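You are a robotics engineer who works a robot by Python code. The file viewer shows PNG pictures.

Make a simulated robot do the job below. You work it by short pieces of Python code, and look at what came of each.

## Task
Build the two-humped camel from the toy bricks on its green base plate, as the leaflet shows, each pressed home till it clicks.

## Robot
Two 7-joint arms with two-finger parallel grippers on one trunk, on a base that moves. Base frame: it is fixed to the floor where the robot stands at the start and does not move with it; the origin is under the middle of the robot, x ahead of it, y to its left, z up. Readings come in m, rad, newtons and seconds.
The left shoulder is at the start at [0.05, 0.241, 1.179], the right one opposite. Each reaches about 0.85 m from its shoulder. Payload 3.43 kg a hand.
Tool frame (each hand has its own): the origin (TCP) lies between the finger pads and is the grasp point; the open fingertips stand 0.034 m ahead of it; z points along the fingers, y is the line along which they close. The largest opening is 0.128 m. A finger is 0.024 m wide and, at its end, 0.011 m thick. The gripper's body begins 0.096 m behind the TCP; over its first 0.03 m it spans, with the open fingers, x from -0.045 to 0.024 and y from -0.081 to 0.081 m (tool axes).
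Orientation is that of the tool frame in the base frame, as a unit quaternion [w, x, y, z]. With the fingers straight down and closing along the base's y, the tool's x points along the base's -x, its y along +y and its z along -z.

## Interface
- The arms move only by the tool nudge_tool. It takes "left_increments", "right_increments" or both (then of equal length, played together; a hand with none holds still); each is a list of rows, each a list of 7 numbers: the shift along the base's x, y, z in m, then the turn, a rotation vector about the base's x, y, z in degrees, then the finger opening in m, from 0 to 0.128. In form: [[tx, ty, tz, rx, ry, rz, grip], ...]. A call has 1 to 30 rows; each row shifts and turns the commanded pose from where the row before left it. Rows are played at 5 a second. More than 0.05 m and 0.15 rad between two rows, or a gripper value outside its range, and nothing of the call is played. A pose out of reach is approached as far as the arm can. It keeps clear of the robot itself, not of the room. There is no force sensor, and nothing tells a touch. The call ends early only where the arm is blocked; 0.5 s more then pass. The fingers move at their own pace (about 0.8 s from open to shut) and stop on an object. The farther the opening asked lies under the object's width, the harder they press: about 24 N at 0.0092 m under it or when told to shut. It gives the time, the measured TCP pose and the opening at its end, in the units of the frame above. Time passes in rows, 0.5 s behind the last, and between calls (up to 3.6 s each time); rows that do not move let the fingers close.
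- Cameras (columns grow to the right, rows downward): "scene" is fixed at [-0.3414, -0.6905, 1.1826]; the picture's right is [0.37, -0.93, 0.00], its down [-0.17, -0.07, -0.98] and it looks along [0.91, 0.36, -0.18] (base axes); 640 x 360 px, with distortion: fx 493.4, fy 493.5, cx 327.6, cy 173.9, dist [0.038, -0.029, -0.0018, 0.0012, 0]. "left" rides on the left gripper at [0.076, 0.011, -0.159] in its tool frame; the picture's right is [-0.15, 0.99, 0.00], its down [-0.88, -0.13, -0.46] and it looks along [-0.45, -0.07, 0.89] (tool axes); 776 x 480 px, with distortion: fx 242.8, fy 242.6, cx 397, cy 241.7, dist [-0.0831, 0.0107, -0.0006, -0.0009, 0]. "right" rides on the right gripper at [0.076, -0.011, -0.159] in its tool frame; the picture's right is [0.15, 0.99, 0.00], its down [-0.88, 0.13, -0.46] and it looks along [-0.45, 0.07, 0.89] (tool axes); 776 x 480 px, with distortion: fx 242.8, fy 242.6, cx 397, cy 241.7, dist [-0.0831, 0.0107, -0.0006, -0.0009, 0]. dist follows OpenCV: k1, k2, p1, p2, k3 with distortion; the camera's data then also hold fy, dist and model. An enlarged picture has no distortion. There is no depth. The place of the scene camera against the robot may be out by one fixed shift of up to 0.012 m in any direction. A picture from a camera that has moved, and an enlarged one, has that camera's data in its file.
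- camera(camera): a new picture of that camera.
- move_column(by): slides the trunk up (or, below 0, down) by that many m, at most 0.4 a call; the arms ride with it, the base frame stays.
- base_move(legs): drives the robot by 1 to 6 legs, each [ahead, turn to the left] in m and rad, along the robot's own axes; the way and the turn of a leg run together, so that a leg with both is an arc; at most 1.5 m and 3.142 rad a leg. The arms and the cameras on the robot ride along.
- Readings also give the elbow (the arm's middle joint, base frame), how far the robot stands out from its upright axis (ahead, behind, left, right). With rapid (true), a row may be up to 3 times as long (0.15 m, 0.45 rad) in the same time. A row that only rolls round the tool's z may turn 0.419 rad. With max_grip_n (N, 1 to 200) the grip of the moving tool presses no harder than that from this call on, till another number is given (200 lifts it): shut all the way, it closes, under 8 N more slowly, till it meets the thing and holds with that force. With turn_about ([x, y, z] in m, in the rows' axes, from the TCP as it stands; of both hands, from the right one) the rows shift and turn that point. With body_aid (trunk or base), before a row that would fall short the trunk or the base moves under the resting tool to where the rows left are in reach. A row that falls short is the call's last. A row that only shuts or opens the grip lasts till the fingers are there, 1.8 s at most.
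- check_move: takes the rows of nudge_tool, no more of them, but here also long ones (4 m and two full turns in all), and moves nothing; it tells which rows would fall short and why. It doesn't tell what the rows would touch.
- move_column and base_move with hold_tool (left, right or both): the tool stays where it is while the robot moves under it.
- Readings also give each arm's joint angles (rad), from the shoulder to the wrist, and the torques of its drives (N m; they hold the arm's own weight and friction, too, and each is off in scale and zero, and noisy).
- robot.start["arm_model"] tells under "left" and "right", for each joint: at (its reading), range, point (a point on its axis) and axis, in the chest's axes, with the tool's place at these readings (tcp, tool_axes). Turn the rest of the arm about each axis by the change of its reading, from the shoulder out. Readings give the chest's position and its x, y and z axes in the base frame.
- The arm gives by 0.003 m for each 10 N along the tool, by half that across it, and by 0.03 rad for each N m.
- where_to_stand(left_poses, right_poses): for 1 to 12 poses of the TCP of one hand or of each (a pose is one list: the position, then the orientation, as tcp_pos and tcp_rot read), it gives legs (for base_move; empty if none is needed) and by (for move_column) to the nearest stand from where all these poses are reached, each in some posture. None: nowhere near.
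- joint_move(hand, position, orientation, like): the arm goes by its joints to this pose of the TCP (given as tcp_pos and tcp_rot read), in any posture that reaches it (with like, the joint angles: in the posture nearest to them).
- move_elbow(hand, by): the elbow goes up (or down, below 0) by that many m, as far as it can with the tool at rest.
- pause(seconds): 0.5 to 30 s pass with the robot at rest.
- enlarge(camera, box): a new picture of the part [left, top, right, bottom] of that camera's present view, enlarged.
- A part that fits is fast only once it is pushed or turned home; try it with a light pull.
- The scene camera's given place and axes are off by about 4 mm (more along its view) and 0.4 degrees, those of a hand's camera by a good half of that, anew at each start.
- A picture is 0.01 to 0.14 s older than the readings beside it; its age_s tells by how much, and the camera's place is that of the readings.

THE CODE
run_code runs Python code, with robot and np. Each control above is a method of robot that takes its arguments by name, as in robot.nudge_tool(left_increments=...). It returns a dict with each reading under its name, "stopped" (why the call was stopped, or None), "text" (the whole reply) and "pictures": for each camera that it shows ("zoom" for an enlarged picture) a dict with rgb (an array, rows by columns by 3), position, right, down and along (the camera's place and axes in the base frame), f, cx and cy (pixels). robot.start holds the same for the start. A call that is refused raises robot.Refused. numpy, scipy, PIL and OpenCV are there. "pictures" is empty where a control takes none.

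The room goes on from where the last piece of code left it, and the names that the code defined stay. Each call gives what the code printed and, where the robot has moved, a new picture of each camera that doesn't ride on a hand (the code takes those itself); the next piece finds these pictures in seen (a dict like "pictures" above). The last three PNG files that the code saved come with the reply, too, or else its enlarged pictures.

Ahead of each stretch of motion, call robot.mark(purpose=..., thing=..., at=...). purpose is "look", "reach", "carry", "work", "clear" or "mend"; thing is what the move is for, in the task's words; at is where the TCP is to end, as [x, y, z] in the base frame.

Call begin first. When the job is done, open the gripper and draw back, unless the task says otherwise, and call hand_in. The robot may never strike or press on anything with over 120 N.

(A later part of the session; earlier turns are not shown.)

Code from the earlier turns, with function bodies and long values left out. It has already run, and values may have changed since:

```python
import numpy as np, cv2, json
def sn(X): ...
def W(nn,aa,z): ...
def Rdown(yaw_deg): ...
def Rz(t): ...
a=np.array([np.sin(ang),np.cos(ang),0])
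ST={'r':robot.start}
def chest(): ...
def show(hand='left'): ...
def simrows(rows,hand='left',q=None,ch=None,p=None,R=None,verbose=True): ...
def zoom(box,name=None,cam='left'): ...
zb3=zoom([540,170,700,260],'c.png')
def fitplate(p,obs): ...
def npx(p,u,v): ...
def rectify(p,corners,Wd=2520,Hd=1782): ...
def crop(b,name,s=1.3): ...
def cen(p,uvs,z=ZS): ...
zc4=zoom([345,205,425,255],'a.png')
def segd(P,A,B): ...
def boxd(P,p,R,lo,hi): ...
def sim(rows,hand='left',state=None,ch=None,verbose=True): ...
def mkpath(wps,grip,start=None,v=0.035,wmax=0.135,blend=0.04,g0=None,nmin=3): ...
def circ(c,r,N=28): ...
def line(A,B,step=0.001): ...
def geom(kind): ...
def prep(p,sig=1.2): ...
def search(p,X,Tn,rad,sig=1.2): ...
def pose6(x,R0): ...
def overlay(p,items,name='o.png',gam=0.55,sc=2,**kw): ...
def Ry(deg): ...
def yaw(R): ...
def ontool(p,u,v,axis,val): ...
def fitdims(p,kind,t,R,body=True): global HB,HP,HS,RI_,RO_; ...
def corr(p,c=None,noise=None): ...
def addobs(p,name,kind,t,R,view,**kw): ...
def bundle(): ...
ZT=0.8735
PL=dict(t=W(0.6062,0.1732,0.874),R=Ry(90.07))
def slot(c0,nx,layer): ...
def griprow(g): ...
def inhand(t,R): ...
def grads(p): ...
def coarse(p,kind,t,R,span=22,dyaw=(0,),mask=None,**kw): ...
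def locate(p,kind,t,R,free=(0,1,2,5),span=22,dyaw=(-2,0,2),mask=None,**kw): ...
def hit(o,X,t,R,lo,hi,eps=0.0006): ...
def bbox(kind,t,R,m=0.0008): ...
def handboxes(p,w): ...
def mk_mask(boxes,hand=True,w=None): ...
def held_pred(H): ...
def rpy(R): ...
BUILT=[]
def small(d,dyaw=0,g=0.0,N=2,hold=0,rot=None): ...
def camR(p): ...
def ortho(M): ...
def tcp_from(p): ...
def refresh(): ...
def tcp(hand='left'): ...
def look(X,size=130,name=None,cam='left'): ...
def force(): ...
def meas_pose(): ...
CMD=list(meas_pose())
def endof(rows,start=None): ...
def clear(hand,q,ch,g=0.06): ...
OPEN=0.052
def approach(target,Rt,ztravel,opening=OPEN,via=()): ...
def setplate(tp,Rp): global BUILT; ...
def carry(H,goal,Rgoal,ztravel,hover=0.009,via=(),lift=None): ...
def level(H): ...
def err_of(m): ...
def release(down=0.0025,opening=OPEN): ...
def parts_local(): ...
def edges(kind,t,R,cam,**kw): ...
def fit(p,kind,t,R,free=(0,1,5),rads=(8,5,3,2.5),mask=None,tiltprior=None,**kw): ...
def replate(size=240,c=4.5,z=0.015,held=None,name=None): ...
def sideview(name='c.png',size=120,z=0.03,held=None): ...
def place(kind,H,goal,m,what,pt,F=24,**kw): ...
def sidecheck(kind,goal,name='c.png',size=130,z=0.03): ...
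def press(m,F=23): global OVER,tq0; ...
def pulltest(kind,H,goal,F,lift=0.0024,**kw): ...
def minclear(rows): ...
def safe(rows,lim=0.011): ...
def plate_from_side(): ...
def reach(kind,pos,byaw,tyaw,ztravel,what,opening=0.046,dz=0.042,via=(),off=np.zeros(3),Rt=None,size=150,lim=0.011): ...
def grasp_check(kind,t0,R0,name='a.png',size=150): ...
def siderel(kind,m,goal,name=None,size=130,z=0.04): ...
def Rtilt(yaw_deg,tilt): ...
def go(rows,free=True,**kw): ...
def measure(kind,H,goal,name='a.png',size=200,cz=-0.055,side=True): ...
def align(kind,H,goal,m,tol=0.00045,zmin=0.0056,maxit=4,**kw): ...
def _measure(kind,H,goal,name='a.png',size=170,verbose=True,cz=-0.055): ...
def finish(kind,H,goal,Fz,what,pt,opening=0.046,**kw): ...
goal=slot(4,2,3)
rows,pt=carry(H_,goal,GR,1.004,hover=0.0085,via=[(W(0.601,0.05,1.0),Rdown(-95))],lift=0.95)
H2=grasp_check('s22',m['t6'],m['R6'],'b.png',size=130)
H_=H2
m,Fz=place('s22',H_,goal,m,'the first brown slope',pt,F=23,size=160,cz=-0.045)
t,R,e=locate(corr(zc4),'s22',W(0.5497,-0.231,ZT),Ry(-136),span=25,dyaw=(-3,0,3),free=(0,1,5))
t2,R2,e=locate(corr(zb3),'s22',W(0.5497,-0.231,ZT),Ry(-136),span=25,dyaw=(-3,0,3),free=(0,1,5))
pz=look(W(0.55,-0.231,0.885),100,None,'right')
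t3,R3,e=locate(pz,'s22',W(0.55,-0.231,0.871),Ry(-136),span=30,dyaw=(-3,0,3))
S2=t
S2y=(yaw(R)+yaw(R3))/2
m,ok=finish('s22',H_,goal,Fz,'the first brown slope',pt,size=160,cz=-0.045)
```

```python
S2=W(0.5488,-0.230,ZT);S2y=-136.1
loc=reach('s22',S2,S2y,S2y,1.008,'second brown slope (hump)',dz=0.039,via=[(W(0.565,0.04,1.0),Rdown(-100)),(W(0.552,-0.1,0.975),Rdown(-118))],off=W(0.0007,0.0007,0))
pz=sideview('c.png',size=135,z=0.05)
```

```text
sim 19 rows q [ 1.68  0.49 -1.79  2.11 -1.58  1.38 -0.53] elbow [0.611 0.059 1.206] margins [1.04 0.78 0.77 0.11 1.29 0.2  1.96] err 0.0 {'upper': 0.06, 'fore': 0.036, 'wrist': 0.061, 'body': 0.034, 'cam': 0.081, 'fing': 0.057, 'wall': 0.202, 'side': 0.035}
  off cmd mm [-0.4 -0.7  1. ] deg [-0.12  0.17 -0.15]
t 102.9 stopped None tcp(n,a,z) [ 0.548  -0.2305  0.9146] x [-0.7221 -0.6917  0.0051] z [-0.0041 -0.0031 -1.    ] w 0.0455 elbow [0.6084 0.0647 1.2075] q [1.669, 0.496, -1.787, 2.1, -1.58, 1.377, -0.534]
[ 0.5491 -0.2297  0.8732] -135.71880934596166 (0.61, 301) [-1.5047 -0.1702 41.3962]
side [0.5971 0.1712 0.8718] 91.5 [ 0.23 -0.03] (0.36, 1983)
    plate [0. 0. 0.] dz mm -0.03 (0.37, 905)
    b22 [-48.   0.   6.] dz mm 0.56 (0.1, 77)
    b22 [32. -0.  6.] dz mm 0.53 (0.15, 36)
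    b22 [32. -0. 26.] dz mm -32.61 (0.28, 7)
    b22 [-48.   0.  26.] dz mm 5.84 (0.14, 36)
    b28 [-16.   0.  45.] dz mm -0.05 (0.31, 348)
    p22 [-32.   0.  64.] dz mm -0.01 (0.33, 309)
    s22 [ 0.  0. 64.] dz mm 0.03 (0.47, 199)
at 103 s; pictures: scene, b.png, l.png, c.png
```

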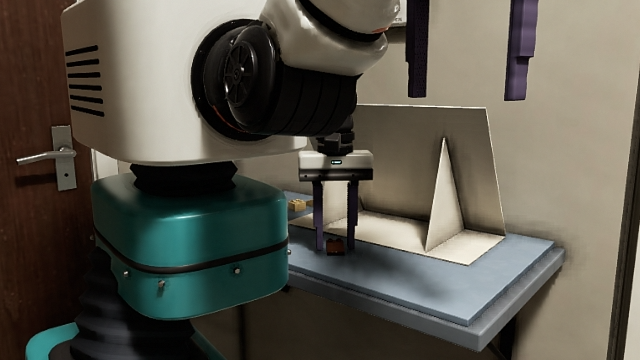

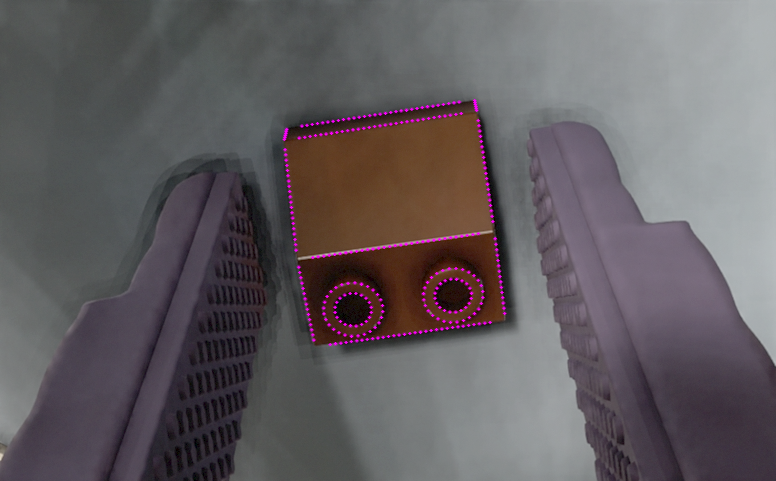

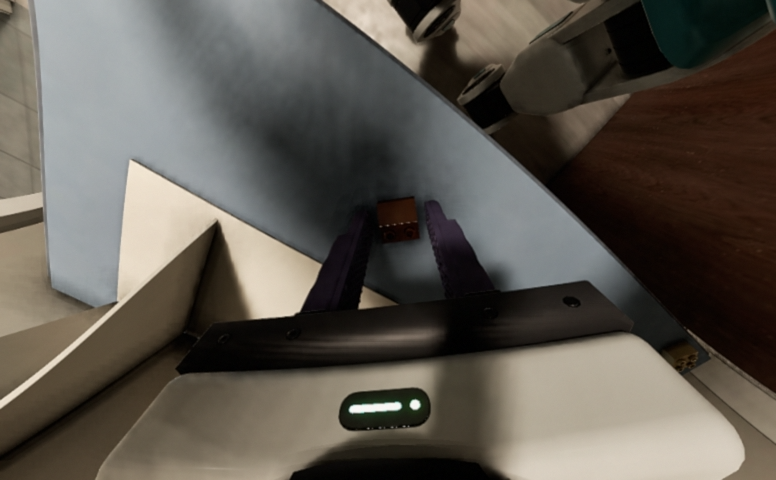

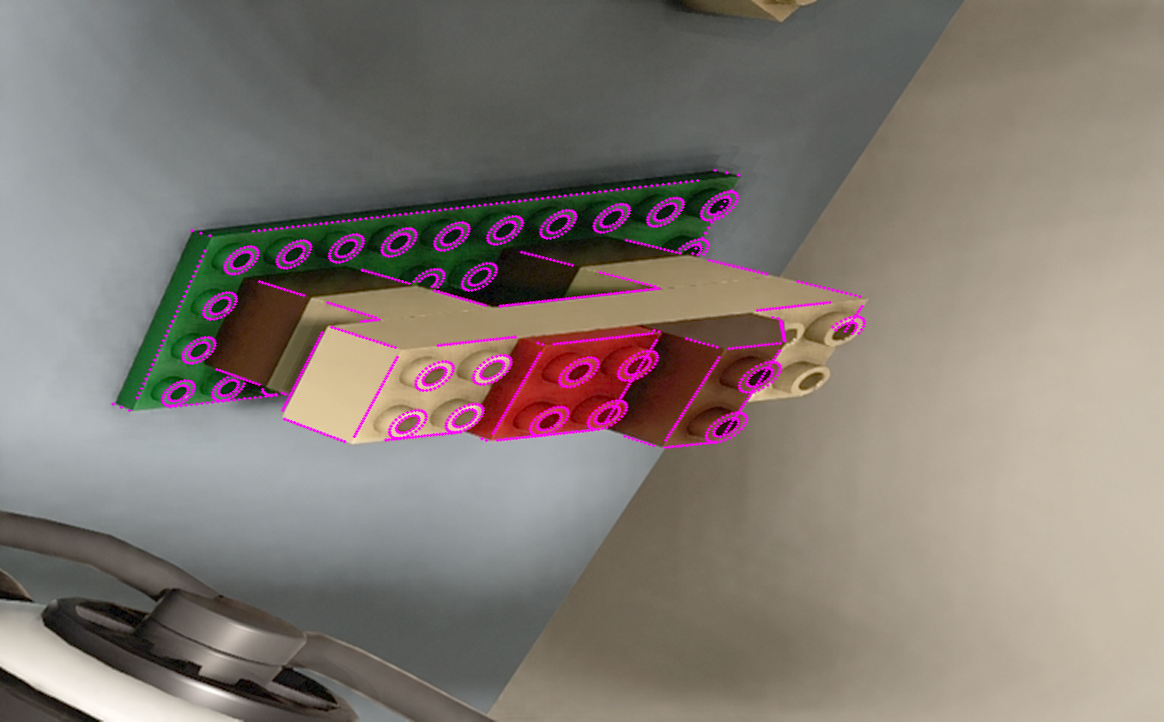

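```python
def plate_from_side(size=135,z=0.05):
    pz=look(PL['t']+[0,0,z],size,None,'right');pz['tcp']=tcp()
    t0,R0=coarse(pz,'asm',PL['t'],PL['R'],36,(-2,-1,0,1,2),mk_mask([]))
    tp,Rp,e=fit(pz,'asm',t0,R0,free=(0,1,2,5),rads=(6,4,3,2.5),mask=mk_mask([]));print('plate from side',sn(tp),round(yaw(Rp),2),e);return tp,Rp,e
def approach(target,Rt,ztravel,opening=OPEN,via=()):
    """straight up till the fingers are clear, travel, come down on the brick"""
    p,R=CMD;up=np.array([p[0],p[1],max(ztravel,p[2]+0.03)]);dz=up[2]-p[2]
    r0=[[0,0,0.4*dz,0,0,0,opening],[0,0,0.45*dz,0,0,0,opening]]
    st=endof(r0)
    hv=np.array([target[0],target[1],max(target[2]+0.04,min(ztravel,up[2],via[-1][0][2] if via else 9)-0.005)])
    r1=r0+mkpath([(up+[0,0,0.004],R),*via,(hv,Rt),(target+[0,0,0.018],Rt)],opening,start=st)
    r1+= [[0,0,-0.012,0,0,0,opening],[0,0,-0.006,0,0,0,opening]]
    return r1
go([griprow(0.0)])
H_=grasp_check('s22',*loc,'b.png',size=130)
tp,Rp,e=plate_from_side()
setplate(tp+W(-0.0003,0.0,0),Ry(yaw(Rp)+0.1))
H_=level(H_);goal=slot(0,2,3);GR=PL['R']@Rz(np.pi)
rows,pt=carry(H_,goal,GR,1.002,hover=0.0095,via=[(W(0.552,-0.1,0.98),Rdown(-118)),(W(0.565,0.02,1.0),Rdown(-98))],lift=0.95);rows+=[griprow(0.0)];safe(rows)
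robot.mark(purpose='carry',thing='second brown slope (rear hump) onto the body',at=pt.tolist())
go(rows);show()
m=measure('s22',H_,goal,size=170,cz=-0.04)
```

```text
off cmd mm [-0.3 -0.4  0.7] deg [-0.1   0.11 -0.1 ]
width 0.0307 brick [ 0.5493 -0.2297  0.8738] -135.94 [0.42 0.35] (0.48, 268) in hand [-1.62 -0.48 40.84]
plate from side [0.5972 0.1708 0.872 ] 91.48 (0.37, 1974)
sim 16 rows q [ 1.92  1.65 -1.74  2.2  -1.49  1.73 -0.74] elbow [0.377 0.305 1.177] margins [1.02 0.9  0.81 0.12 1.33 0.24 2.26] err 0.0 {'upper': 0.068, 'fore': 0.045, 'wrist': 0.06, 'body': 0.034, 'cam': 0.054, 'fing': 0.077, 'wall': 0.206, 'side': 0.04}
  off cmd mm [0.2 0.7 0.9] deg [0.22 0.19 0.09]
t 107.0 stopped None tcp(n,a,z) [0.5987 0.105  0.989 ] x [ 0.0246 -0.9997 -0.0019] z [-0.0036  0.0018 -1.    ] w 0.0307 elbow [0.38   0.3052 1.1759] q [1.829, 1.648, -1.656, 2.194, -1.485, 1.724, -0.745]
asm [ 1.4 -0.2 -0.7] 91.54 | left [-1.11 -0.05 11.35] side [-0.56  0.78 11.35] (0.57, 176) => ERR [-1.12 -0.34 12.01] dyaw 0.05 tilt [ 0.01 -0.21] inhand [-1.49 -0.52 40.32]
at 107 s; pictures: scene, b.png, a.png, c.png
```

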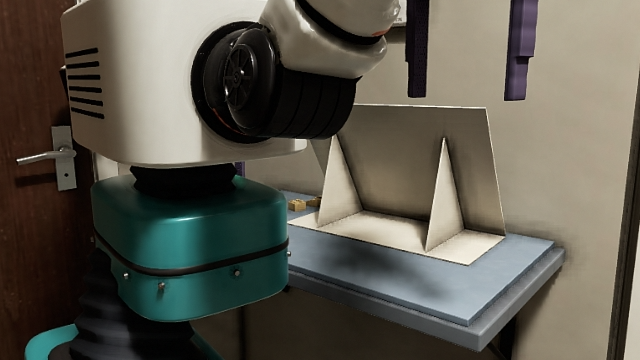

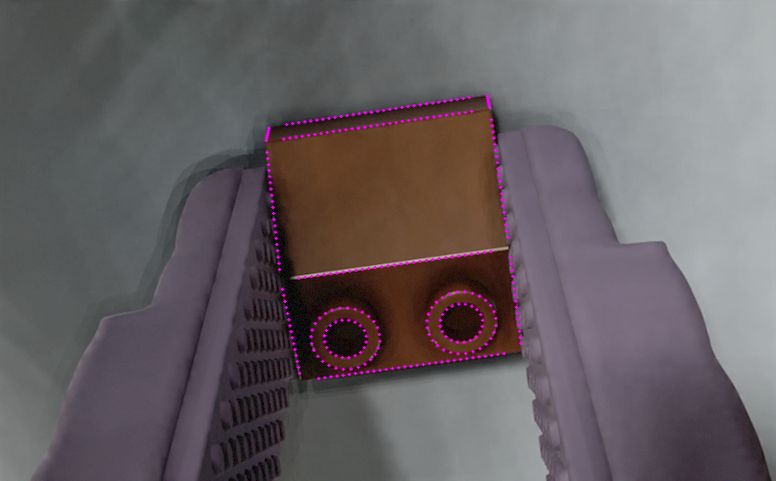

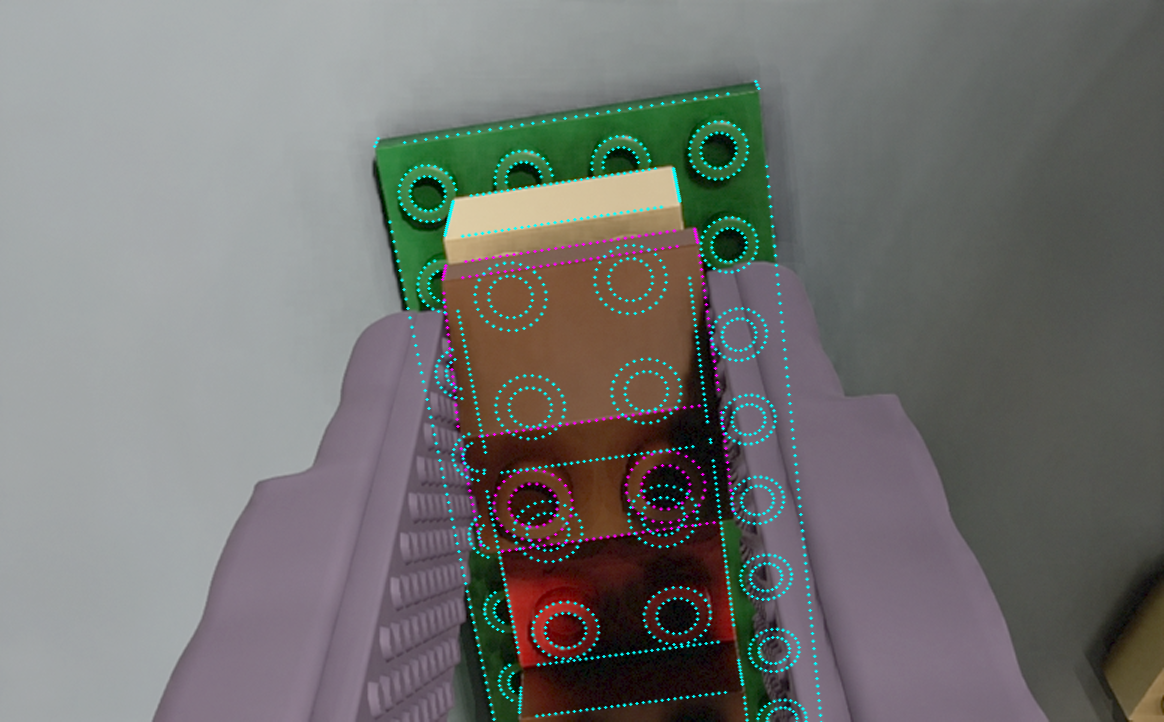

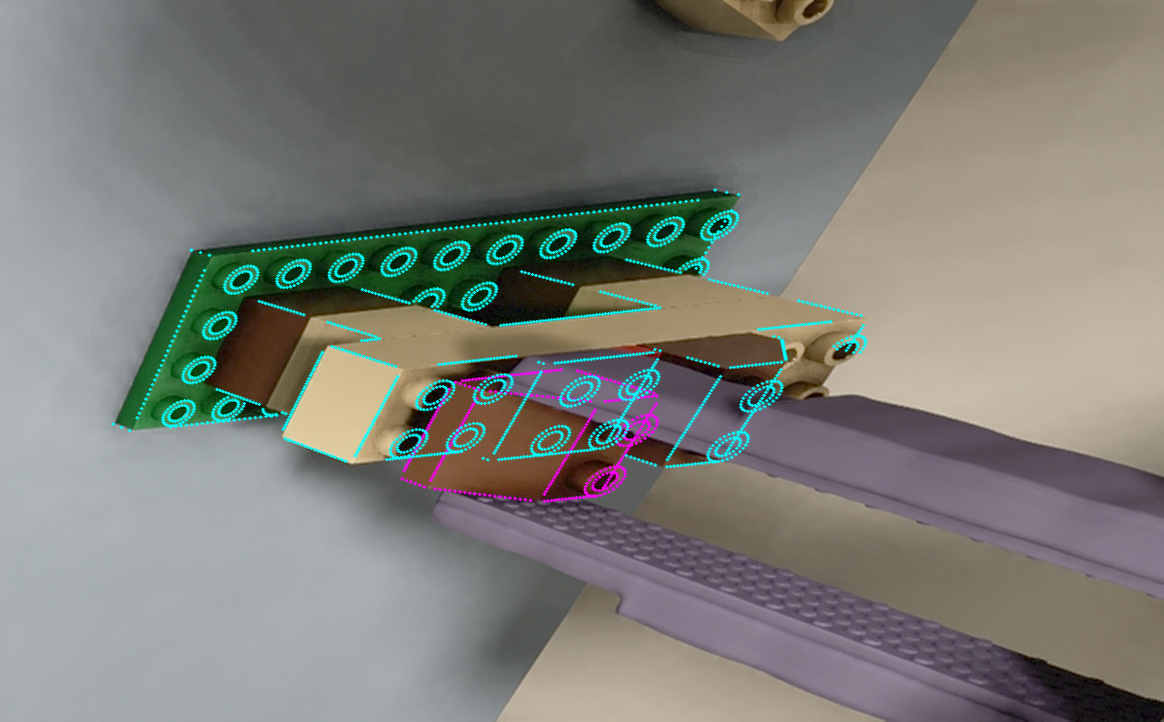

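```python
BIAS=np.array([0,-0.0001,0])
go(small(W(0.0011,0.0001,-0.0042),N=1,hold=2),free=False)
m=measure('s22',H_,goal,size=170,cz=-0.04)
e=err_of(m)
if max(abs(e[0]),abs(e[1]))<0.0004 and e[1]<0.00025:
    go(small(W(-0.5*e[0],-0.5*e[1],-(e[2]-0.0052)),N=1,hold=1),free=False);m=measure('s22',H_,goal,size=170,cz=-0.04)
m,Fz=place('s22',H_,goal,m,'the second brown slope',pt,F=23,size=170,cz=-0.04)
```

```text
asm [-0.5  0.1 -0.5] 91.51 | left [-0.   -0.14  7.28] side [0.35 0.39 7.28] (0.68, 163) => ERR [-0.   -0.32  7.71] dyaw 0.05 tilt [ 0.05 -0.15] inhand [-1.43 -0.51 40.17]
asm [ 0.5  0.3 -0.4] 91.59 | left [-0.44 -0.1   5.35] side [-0.06  0.35  5.35] (0.66, 165) => ERR [-0.43 -0.28  5.75] dyaw 0.12 tilt [ 0.02 -0.16] inhand [-1.38 -0.48 40.06]
aligned True
pressed 17.2 force [-3.6  2.1 24.7]
asm [-1.  -1.1 -0.1] 91.38 | left [ 0.2   0.34 -0.53] side [ 0.79  1.23 -0.53] (0.56, 170) => ERR [0.19 0.03 0.2 ] dyaw 0.13 tilt [-0.05 -0.23] inhand [-1.43 -0.46 39.93]
at 110 s; pictures: scene, a.png, c.png
```

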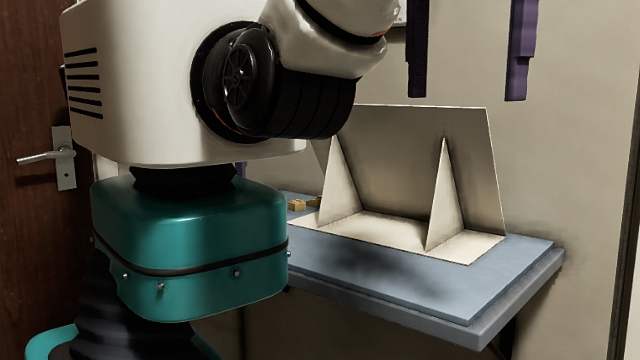

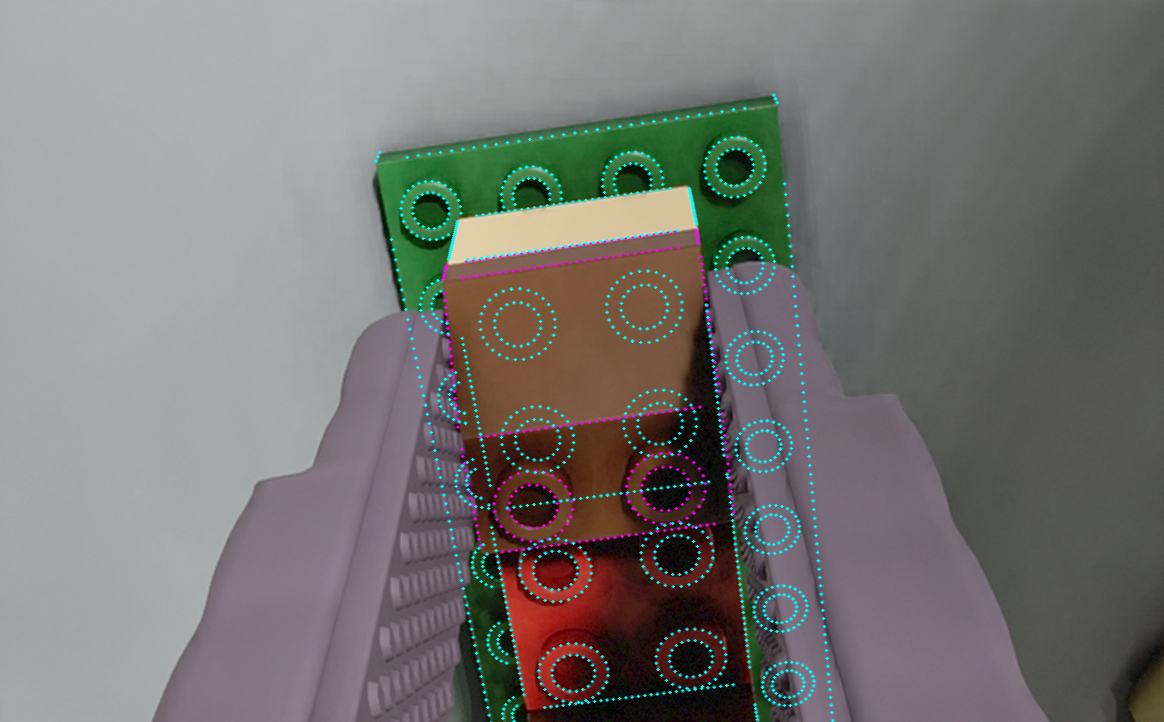

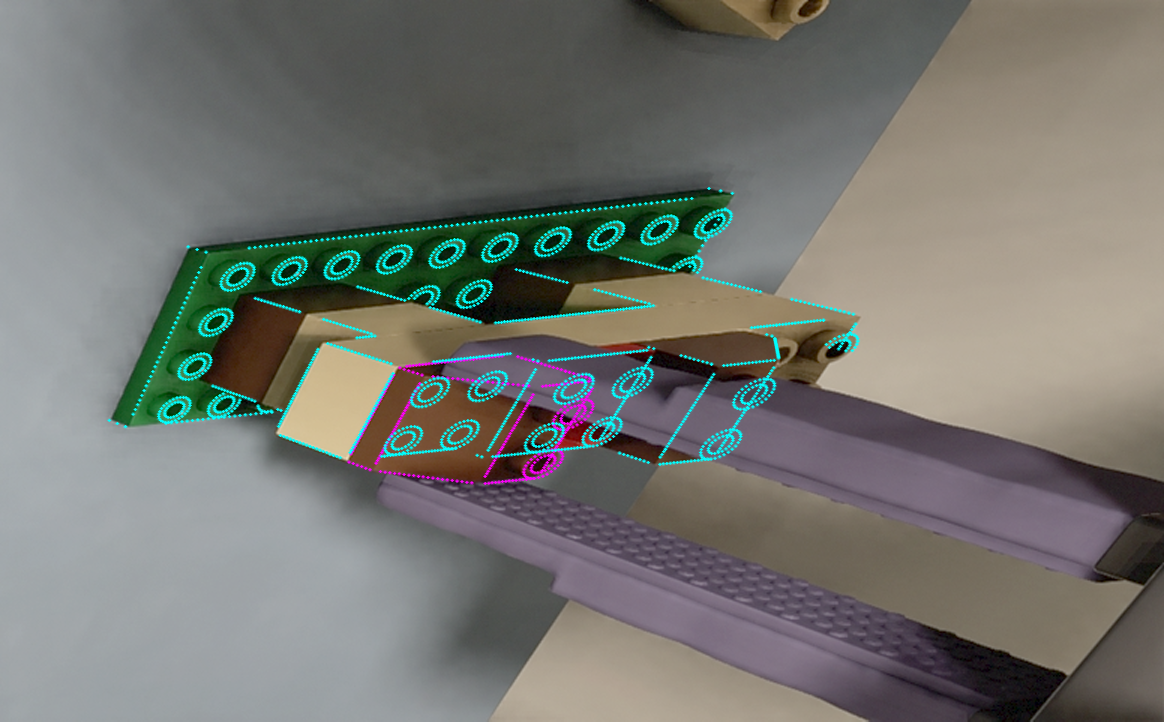

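```python
m,ok=finish('s22',H_,goal,Fz,'the second brown slope',pt,size=170,cz=-0.04)
if ok:
    T1=W(0.4858,0.2078,ZT)
    loc=reach('b22',T1,60.0,-120.0,1.008,'third tan 2x2 brick (neck)',dz=0.039,off=0.0065*Rdown(-120)[:,0],via=[(W(0.52,0.175,1.0),Rdown(-110))])
    tp,Rp,e=plate_from_side()
```

```text
pull 13.3 force [-0.2 -0.5 -1.6]
asm [-0.7 -0.8  0.3] 91.38 | left [ 0.2   0.38 -0.42] side [ 0.91  1.52 -0.42] (0.58, 170) => ERR [0.19 0.   0.49] dyaw 0.09 tilt [ 0.02 -0.06] inhand [-1.43 -0.48 39.85]
sim 12 rows q [ 1.84  2.28 -1.82  2.37 -1.73  1.67 -1.74] elbow [0.192 0.287 1.125] margins [1.08 0.28 0.74 0.13 1.13 0.11 1.26] err 0.0 {'upper': 0.297, 'fore': 0.121, 'wrist': 0.102, 'body': 0.111, 'cam': 0.055, 'fing': 0.128, 'wall': 0.206, 'side': 0.032}
  off cmd mm [-2.1 -0.1 -2. ] deg [-0.01 -0.19  0.06]
t 114.3 stopped None tcp(n,a,z) [0.4799 0.2021 0.9114] x [-0.4995 -0.8663 -0.0027] z [ 0.0025  0.0016 -1.    ] w 0.0457 elbow [0.1965 0.2952 1.1829] q [1.552, 2.243, -1.705, 2.368, -1.67, 1.456, -1.716]
[0.4867 0.2065 0.8747] 59.82195161967276 (0.5, 370) [-7.0745 -3.6349 36.7561]
plate from side [0.5977 0.1709 0.8714] 91.23 (0.4, 1824)
at 114 s; pictures: scene, c.png, b.png, l.png
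```

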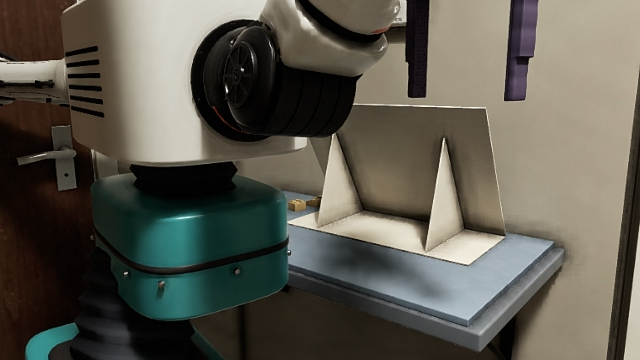

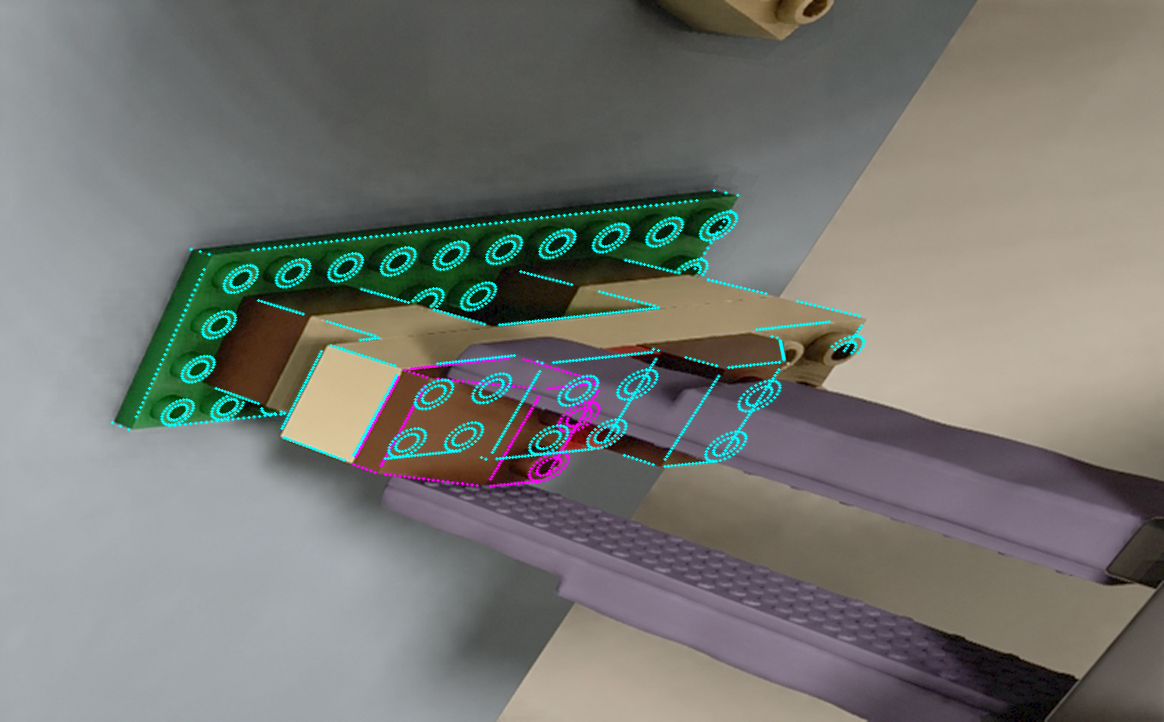

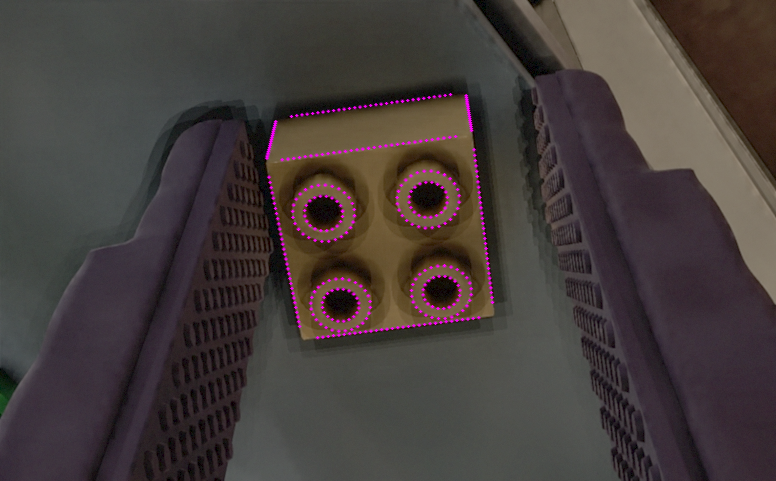

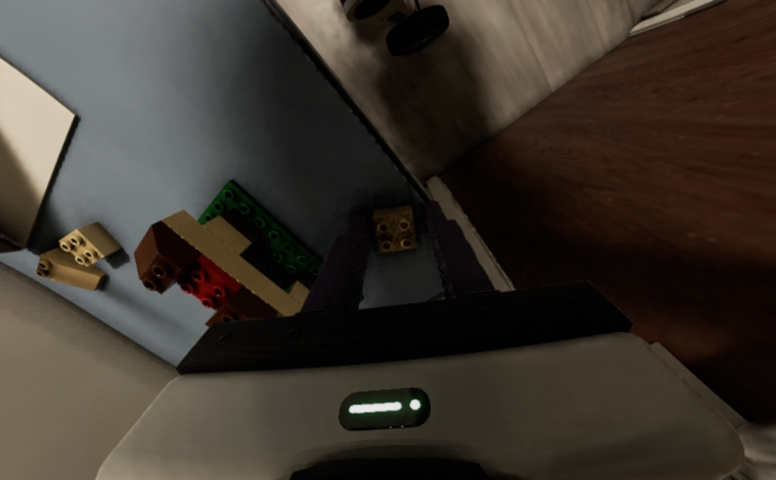

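```python
setplate((tp+W(-0.0003,0,0)+m['tp'])/2,Ry(91.35))
ih=inhand(*loc)[0];d=tcp()[1]@np.array([0,ih[1]+0.0004,-0.0015])
go([[*d.tolist(),0,0,0,0.043],griprow(0.0)])
H_=grasp_check('b22',*loc,'b.png',size=130)
H_=level(H_);goal=slot(7,2,3);GR=PL['R']
rows,pt=carry(H_,goal,GR,1.004,hover=0.0085,via=[(W(0.525,0.212,1.0),Rdown(-107))],lift=0.965);rows+=[griprow(0.0)];safe(rows)
robot.mark(purpose='carry',thing='third tan 2x2 brick (lower neck) onto the body',at=pt.tolist())
go(rows);show()
BIAS=np.array([0,0.0001,0])
m=measure('b22',H_,goal,size=200,cz=-0.06)
```

```text
off cmd mm [-0.7 -0.6 -0.1] deg [ 0.06 -0.11 -0.04]
width 0.0309 brick [0.4887 0.2072 0.8742] 58.79 [-1.67 -0.42] (0.55, 357) in hand [-9.1  -0.84 40.03]
sim 11 rows q [ 1.53  1.85 -1.4   2.02 -1.51  1.68 -1.11] elbow [0.314 0.312 1.189] margins [1.38 0.33 0.93 0.14 1.24 0.27 1.29] err 0.0 {'upper': 0.302, 'fore': 0.207, 'wrist': 0.198, 'body': 0.21, 'cam': 0.137, 'fing': 0.233, 'wall': 0.208, 'side': 0.033}
  off cmd mm [ 0.8 -0.2  1.1] deg [-0.18 -0.05  0.16]
t 117.8 stopped None tcp(n,a,z) [0.5962 0.2085 0.9882] x [ 0.0483 -0.9988  0.0018] z [ 0.0008 -0.0018 -1.    ] w 0.0309 elbow [0.3168 0.3143 1.1914] q [1.524, 1.85, -1.393, 2.016, -1.501, 1.681, -1.103]
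asm [-0.2 -0.3  0.9] 91.47 | left [ 1.15 -0.46  8.67] side [1.91 2.53 8.67] (0.7, 174) => ERR [ 1.01 -1.16 10.32] dyaw 0.22 tilt [-1.33 -0.93] inhand [-9.18 -0.93 40.48]
at 118 s; pictures: scene, b.png, a.png, c.png
```

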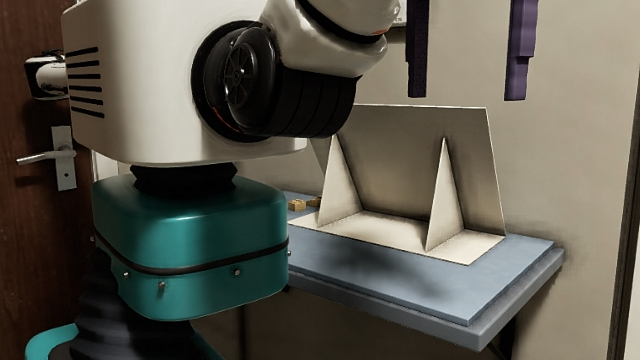

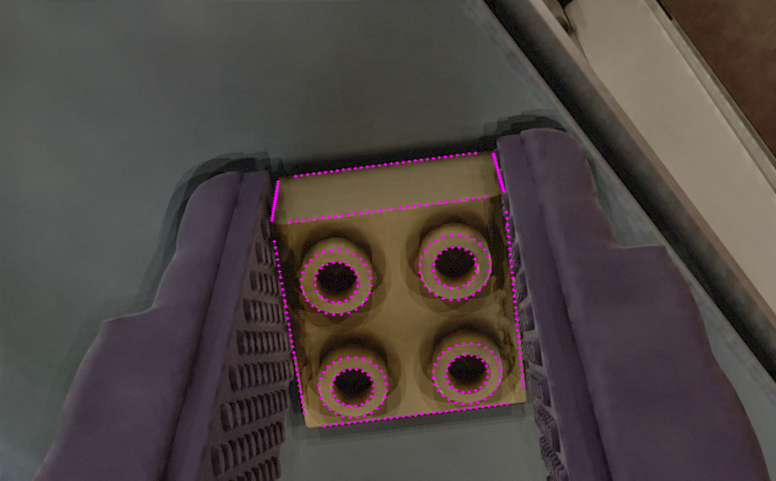

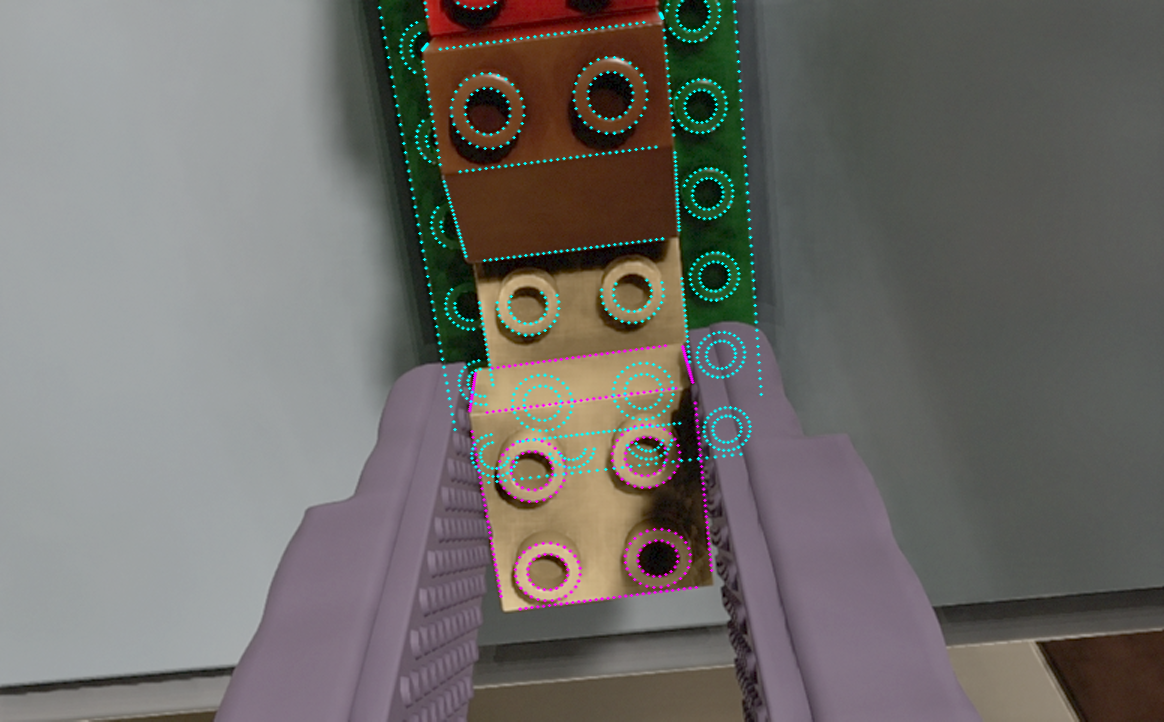

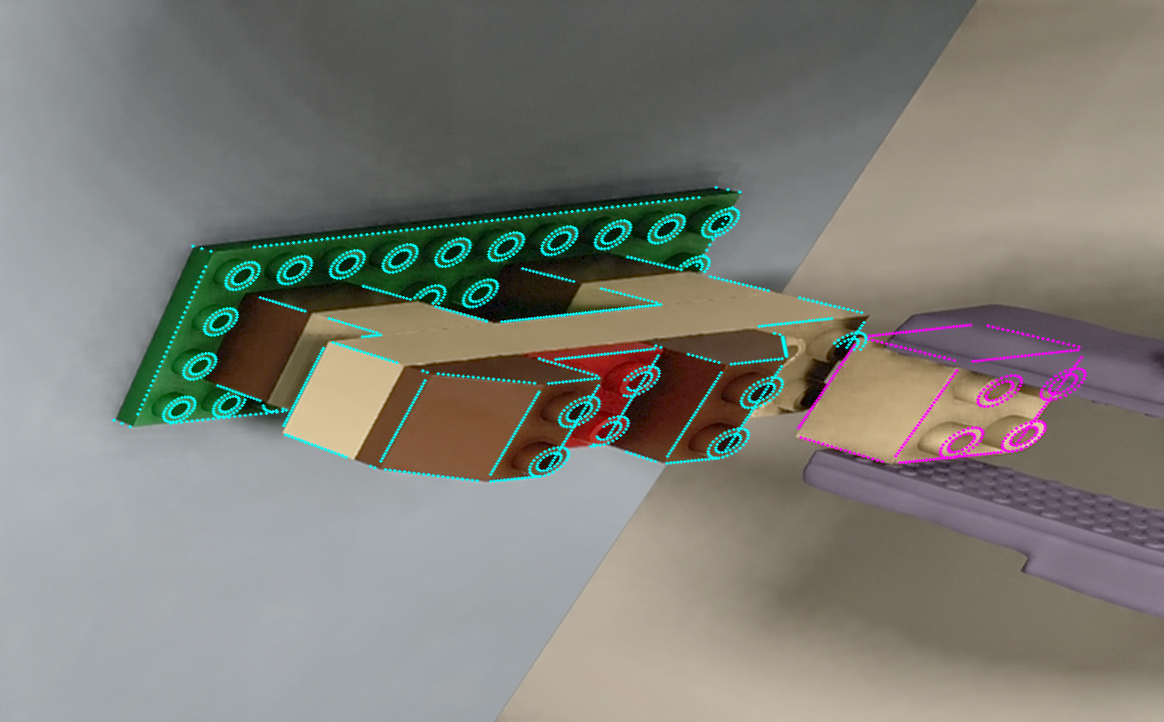

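```python
def moved(p,tp,Rp):
    """the picture with its camera shifted so that the build stands at PL"""
    dR=PL['R']@Rp.T;q=dict(p);q['position']=PL['t']+dR@(np.array(p['position'])-tp)
    for k_ in('right','down','along'): q[k_]=dR@np.array(p[k_])
    return q,dR
def measure(kind,H,goal,name='a.png',size=200,cz=-0.055):
    m=_measure(kind,H,goal,name=None,size=size,cz=cz,verbose=False)
    e0=m['err6'].copy()
    L_,dR=moved(m['pic'],m['tp'],m['Rp']);pp,RR=tcp();L_['tcp']=(PL['t']+dR@(pp-m['tp']),dR@RR)
    tb=PL['t']+dR@(m['t6']-m['tp']);Rb=dR@m['R6']
    pz=look(PL['t']+[0,0.0,0.5*(goal[2]-ZT)+0.025],140 if goal[2]<0.95 else 170,None,'right');pz['tcp']=tcp()
    mk=mk_mask([bbox(kind,m['t6'],m['R6'],m=0.002)])
    t0,R0=coarse(pz,'asm',PL['t'],PL['R'],36,(0,),mk)
    tp,Rp,ep=fit(pz,'asm',t0,R0,free=(0,1,2,5),rads=(6,4,3),mask=mk)
    tp,Rp,ep=fit(pz,'asm',tp,Rp,free=(0,1,2,3,4,5),rads=(3,2.5),mask=mk,tiltprior=0.15)
    R_,_=moved(pz,tp,Rp);R_['tcp']=L_['tcp']
    mk2=mk_mask([bbox(*b,m=0) for b in BUILT if b[1][2]>goal[2]-0.001],w=ST['r']['left_width']+0.001)
    t1,R1=coarse(R_,kind,tb,Rb,10,(0,),mk2)
    hh=np.array([0,0,0.015]);rl=tb+hh-L_['position'];rl/=np.linalg.norm(rl);rr=t1+hh-R_['position'];rr/=np.linalg.norm(rr)
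    Wl=np.eye(3)-np.outer(rl,rl);Wr=np.eye(3)-np.outer(rr,rr);t2=np.linalg.solve(4*Wl+Wr,4*Wl@tb+Wr@t1)
    t,R,e=fit([L_,R_],kind,t2,Rb,free=(0,1,2,3,4,5),rads=(3,2.5,2.5),mask=mk2)
    m['err6']=t-goal;m['dyaw']=(yaw(R)-yaw(PL['R'])+45)%90-45;m['tilt']=rpy(R)
    print('asm',(sn(m['tp']-PL['t'])*1e3).round(1),round(yaw(m['Rp']),2),'| left',(sn(e0)*1e3).round(2),rpy(Rb),'=> ERR',(sn(m['err6'])*1e3).round(2),'dyaw',round(m['dyaw'],2),'tilt',m['tilt'],e,ep)
    if name:
        overlay(L_,[(kind,t,R),('asm',PL['t'],PL['R'])],name,sc=1.5);overlay(R_,[(kind,t,R),('asm',PL['t'],PL['R'])],'c.png',sc=1.5)
    return m
m=measure('b22',H_,goal,size=170,cz=-0.055)
```

```text
asm [-0.1 -0.3  1.1] 91.5 | left [ 1.13 -0.49  8.74] [-1.31 -0.94] => ERR [ 1.29 -1.53 10.71] dyaw 0.17 tilt [-1.91 -0.56] (0.52, 494) (0.4, 1835)
at 118 s; pictures: a.png, c.png
```

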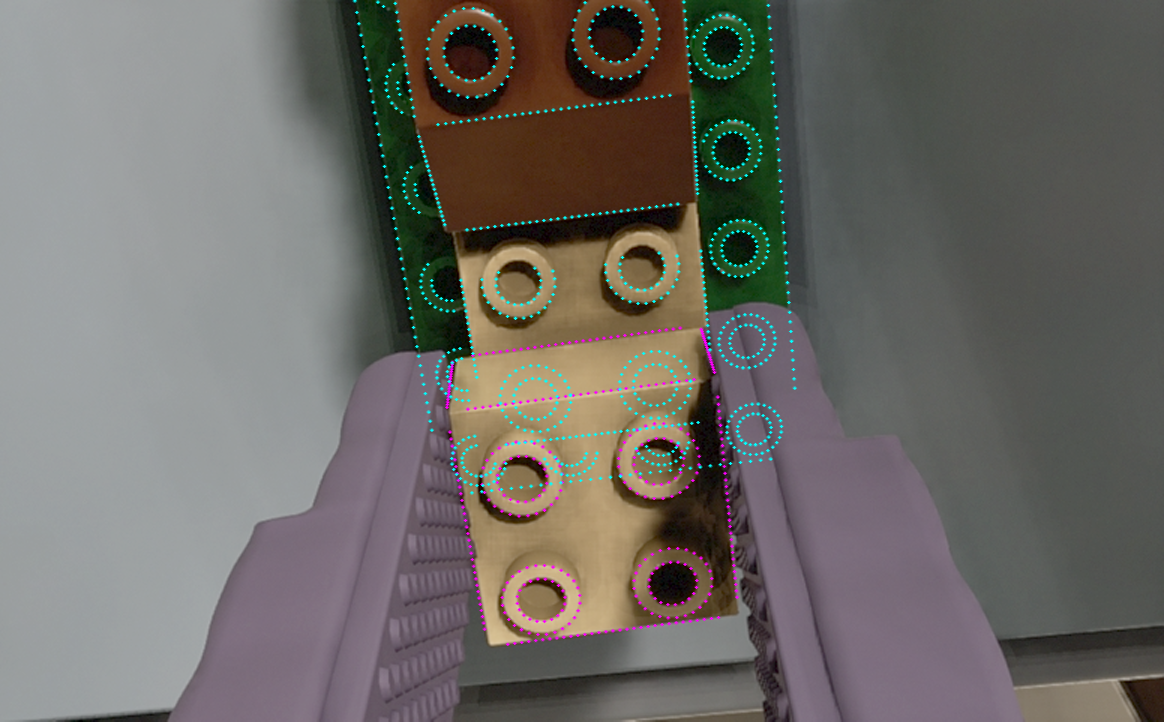

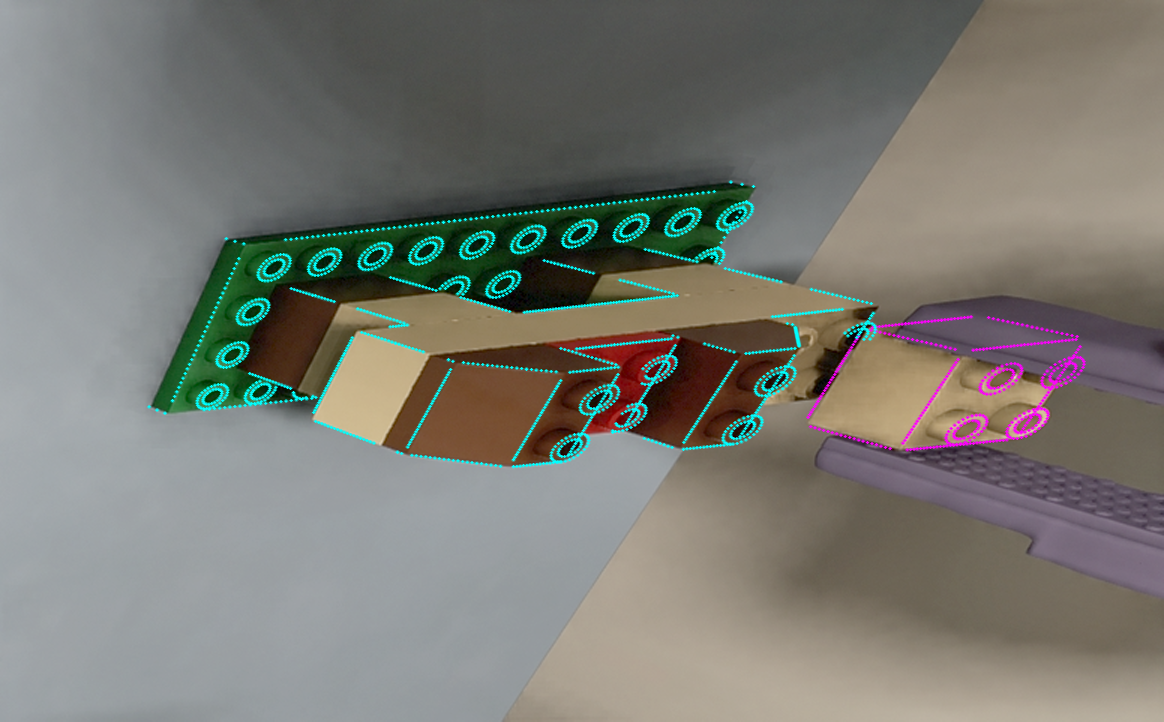

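```python
th=1.7
go(small(W(-0.00129+0.039*np.radians(th),0.0014,-0.0038),rot=a*th,N=1,hold=2),free=False)
m=measure('b22',H_,goal,size=170,cz=-0.055)
```

```text
asm [-1.   0.2  1.6] 91.54 | left [-0.84  1.91  4.38] [ 0.46 -1.12] => ERR [-0.57  0.69  6.54] dyaw 0.02 tilt [-0.26 -0.52] (0.53, 489) (0.39, 1817)
at 119 s; pictures: scene, a.png, c.png
```

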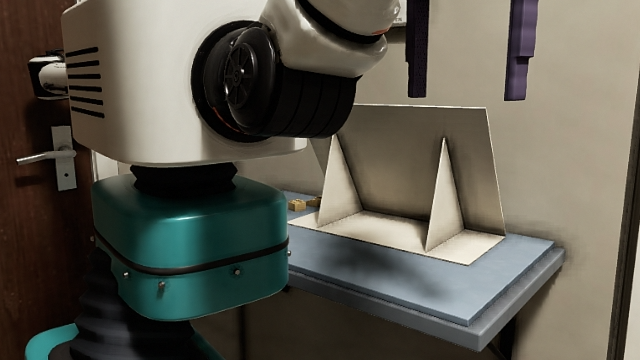

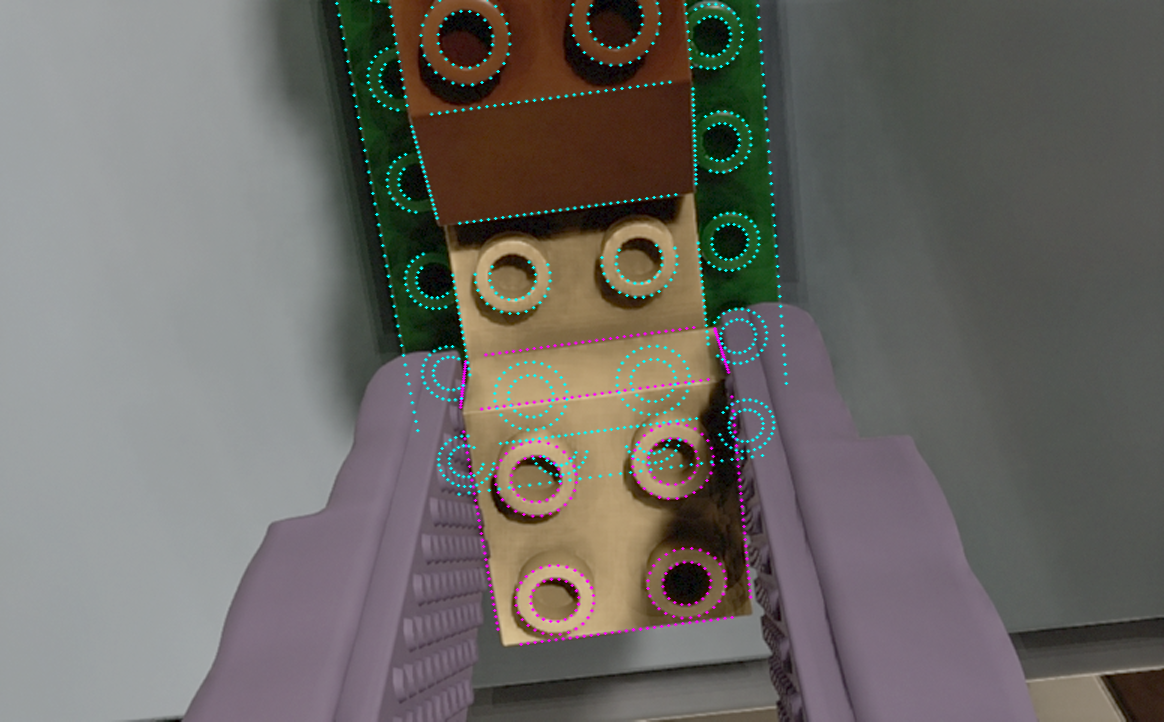

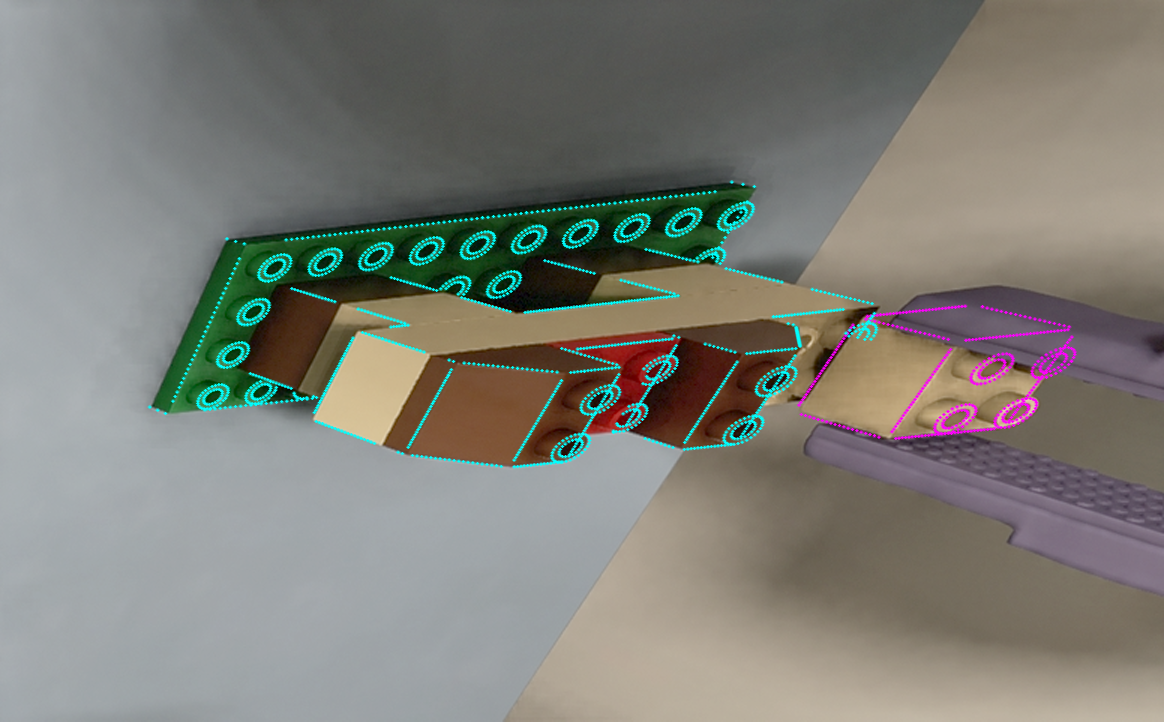

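```python
BIAS=np.array([0,0.0,0])
m,Fz=place('b22',H_,goal,m,'the lower neck brick',pt,F=19,size=170,cz=-0.055)
```

```text
correct [ 0.57 -0.69] -0.9 0
asm [-1.1  0.9  0.4] 91.44 | left [-0.81  1.83  3.65] [ 0.37 -1.18] => ERR [-0.6   0.77  5.66] dyaw 0.04 tilt [-0.21 -0.85] (0.56, 488) (0.39, 1815)
 correct [ 0.48 -0.62] -0.1 0
asm [-1.6 -0.3  1.2] 91.59 | left [-0.27  1.14  3.5 ] [ 0.46 -1.18] => ERR [-0.05 -0.04  5.66] dyaw 0.07 tilt [-0.17 -0.72] (0.55, 489) (0.4, 1823)
aligned True
pressed 15.2 force [-2.6  1.5 24.9]
asm [-0.5  1.3  1.2] 91.5 | left [ 0.21  1.01 -2.04] [-0.2  -1.31] => ERR [ 0.4  -0.49  0.14] dyaw 0.21 tilt [-0.75 -0.09] (0.48, 485) (0.43, 1806)
at 121 s; pictures: scene, a.png, c.png
```

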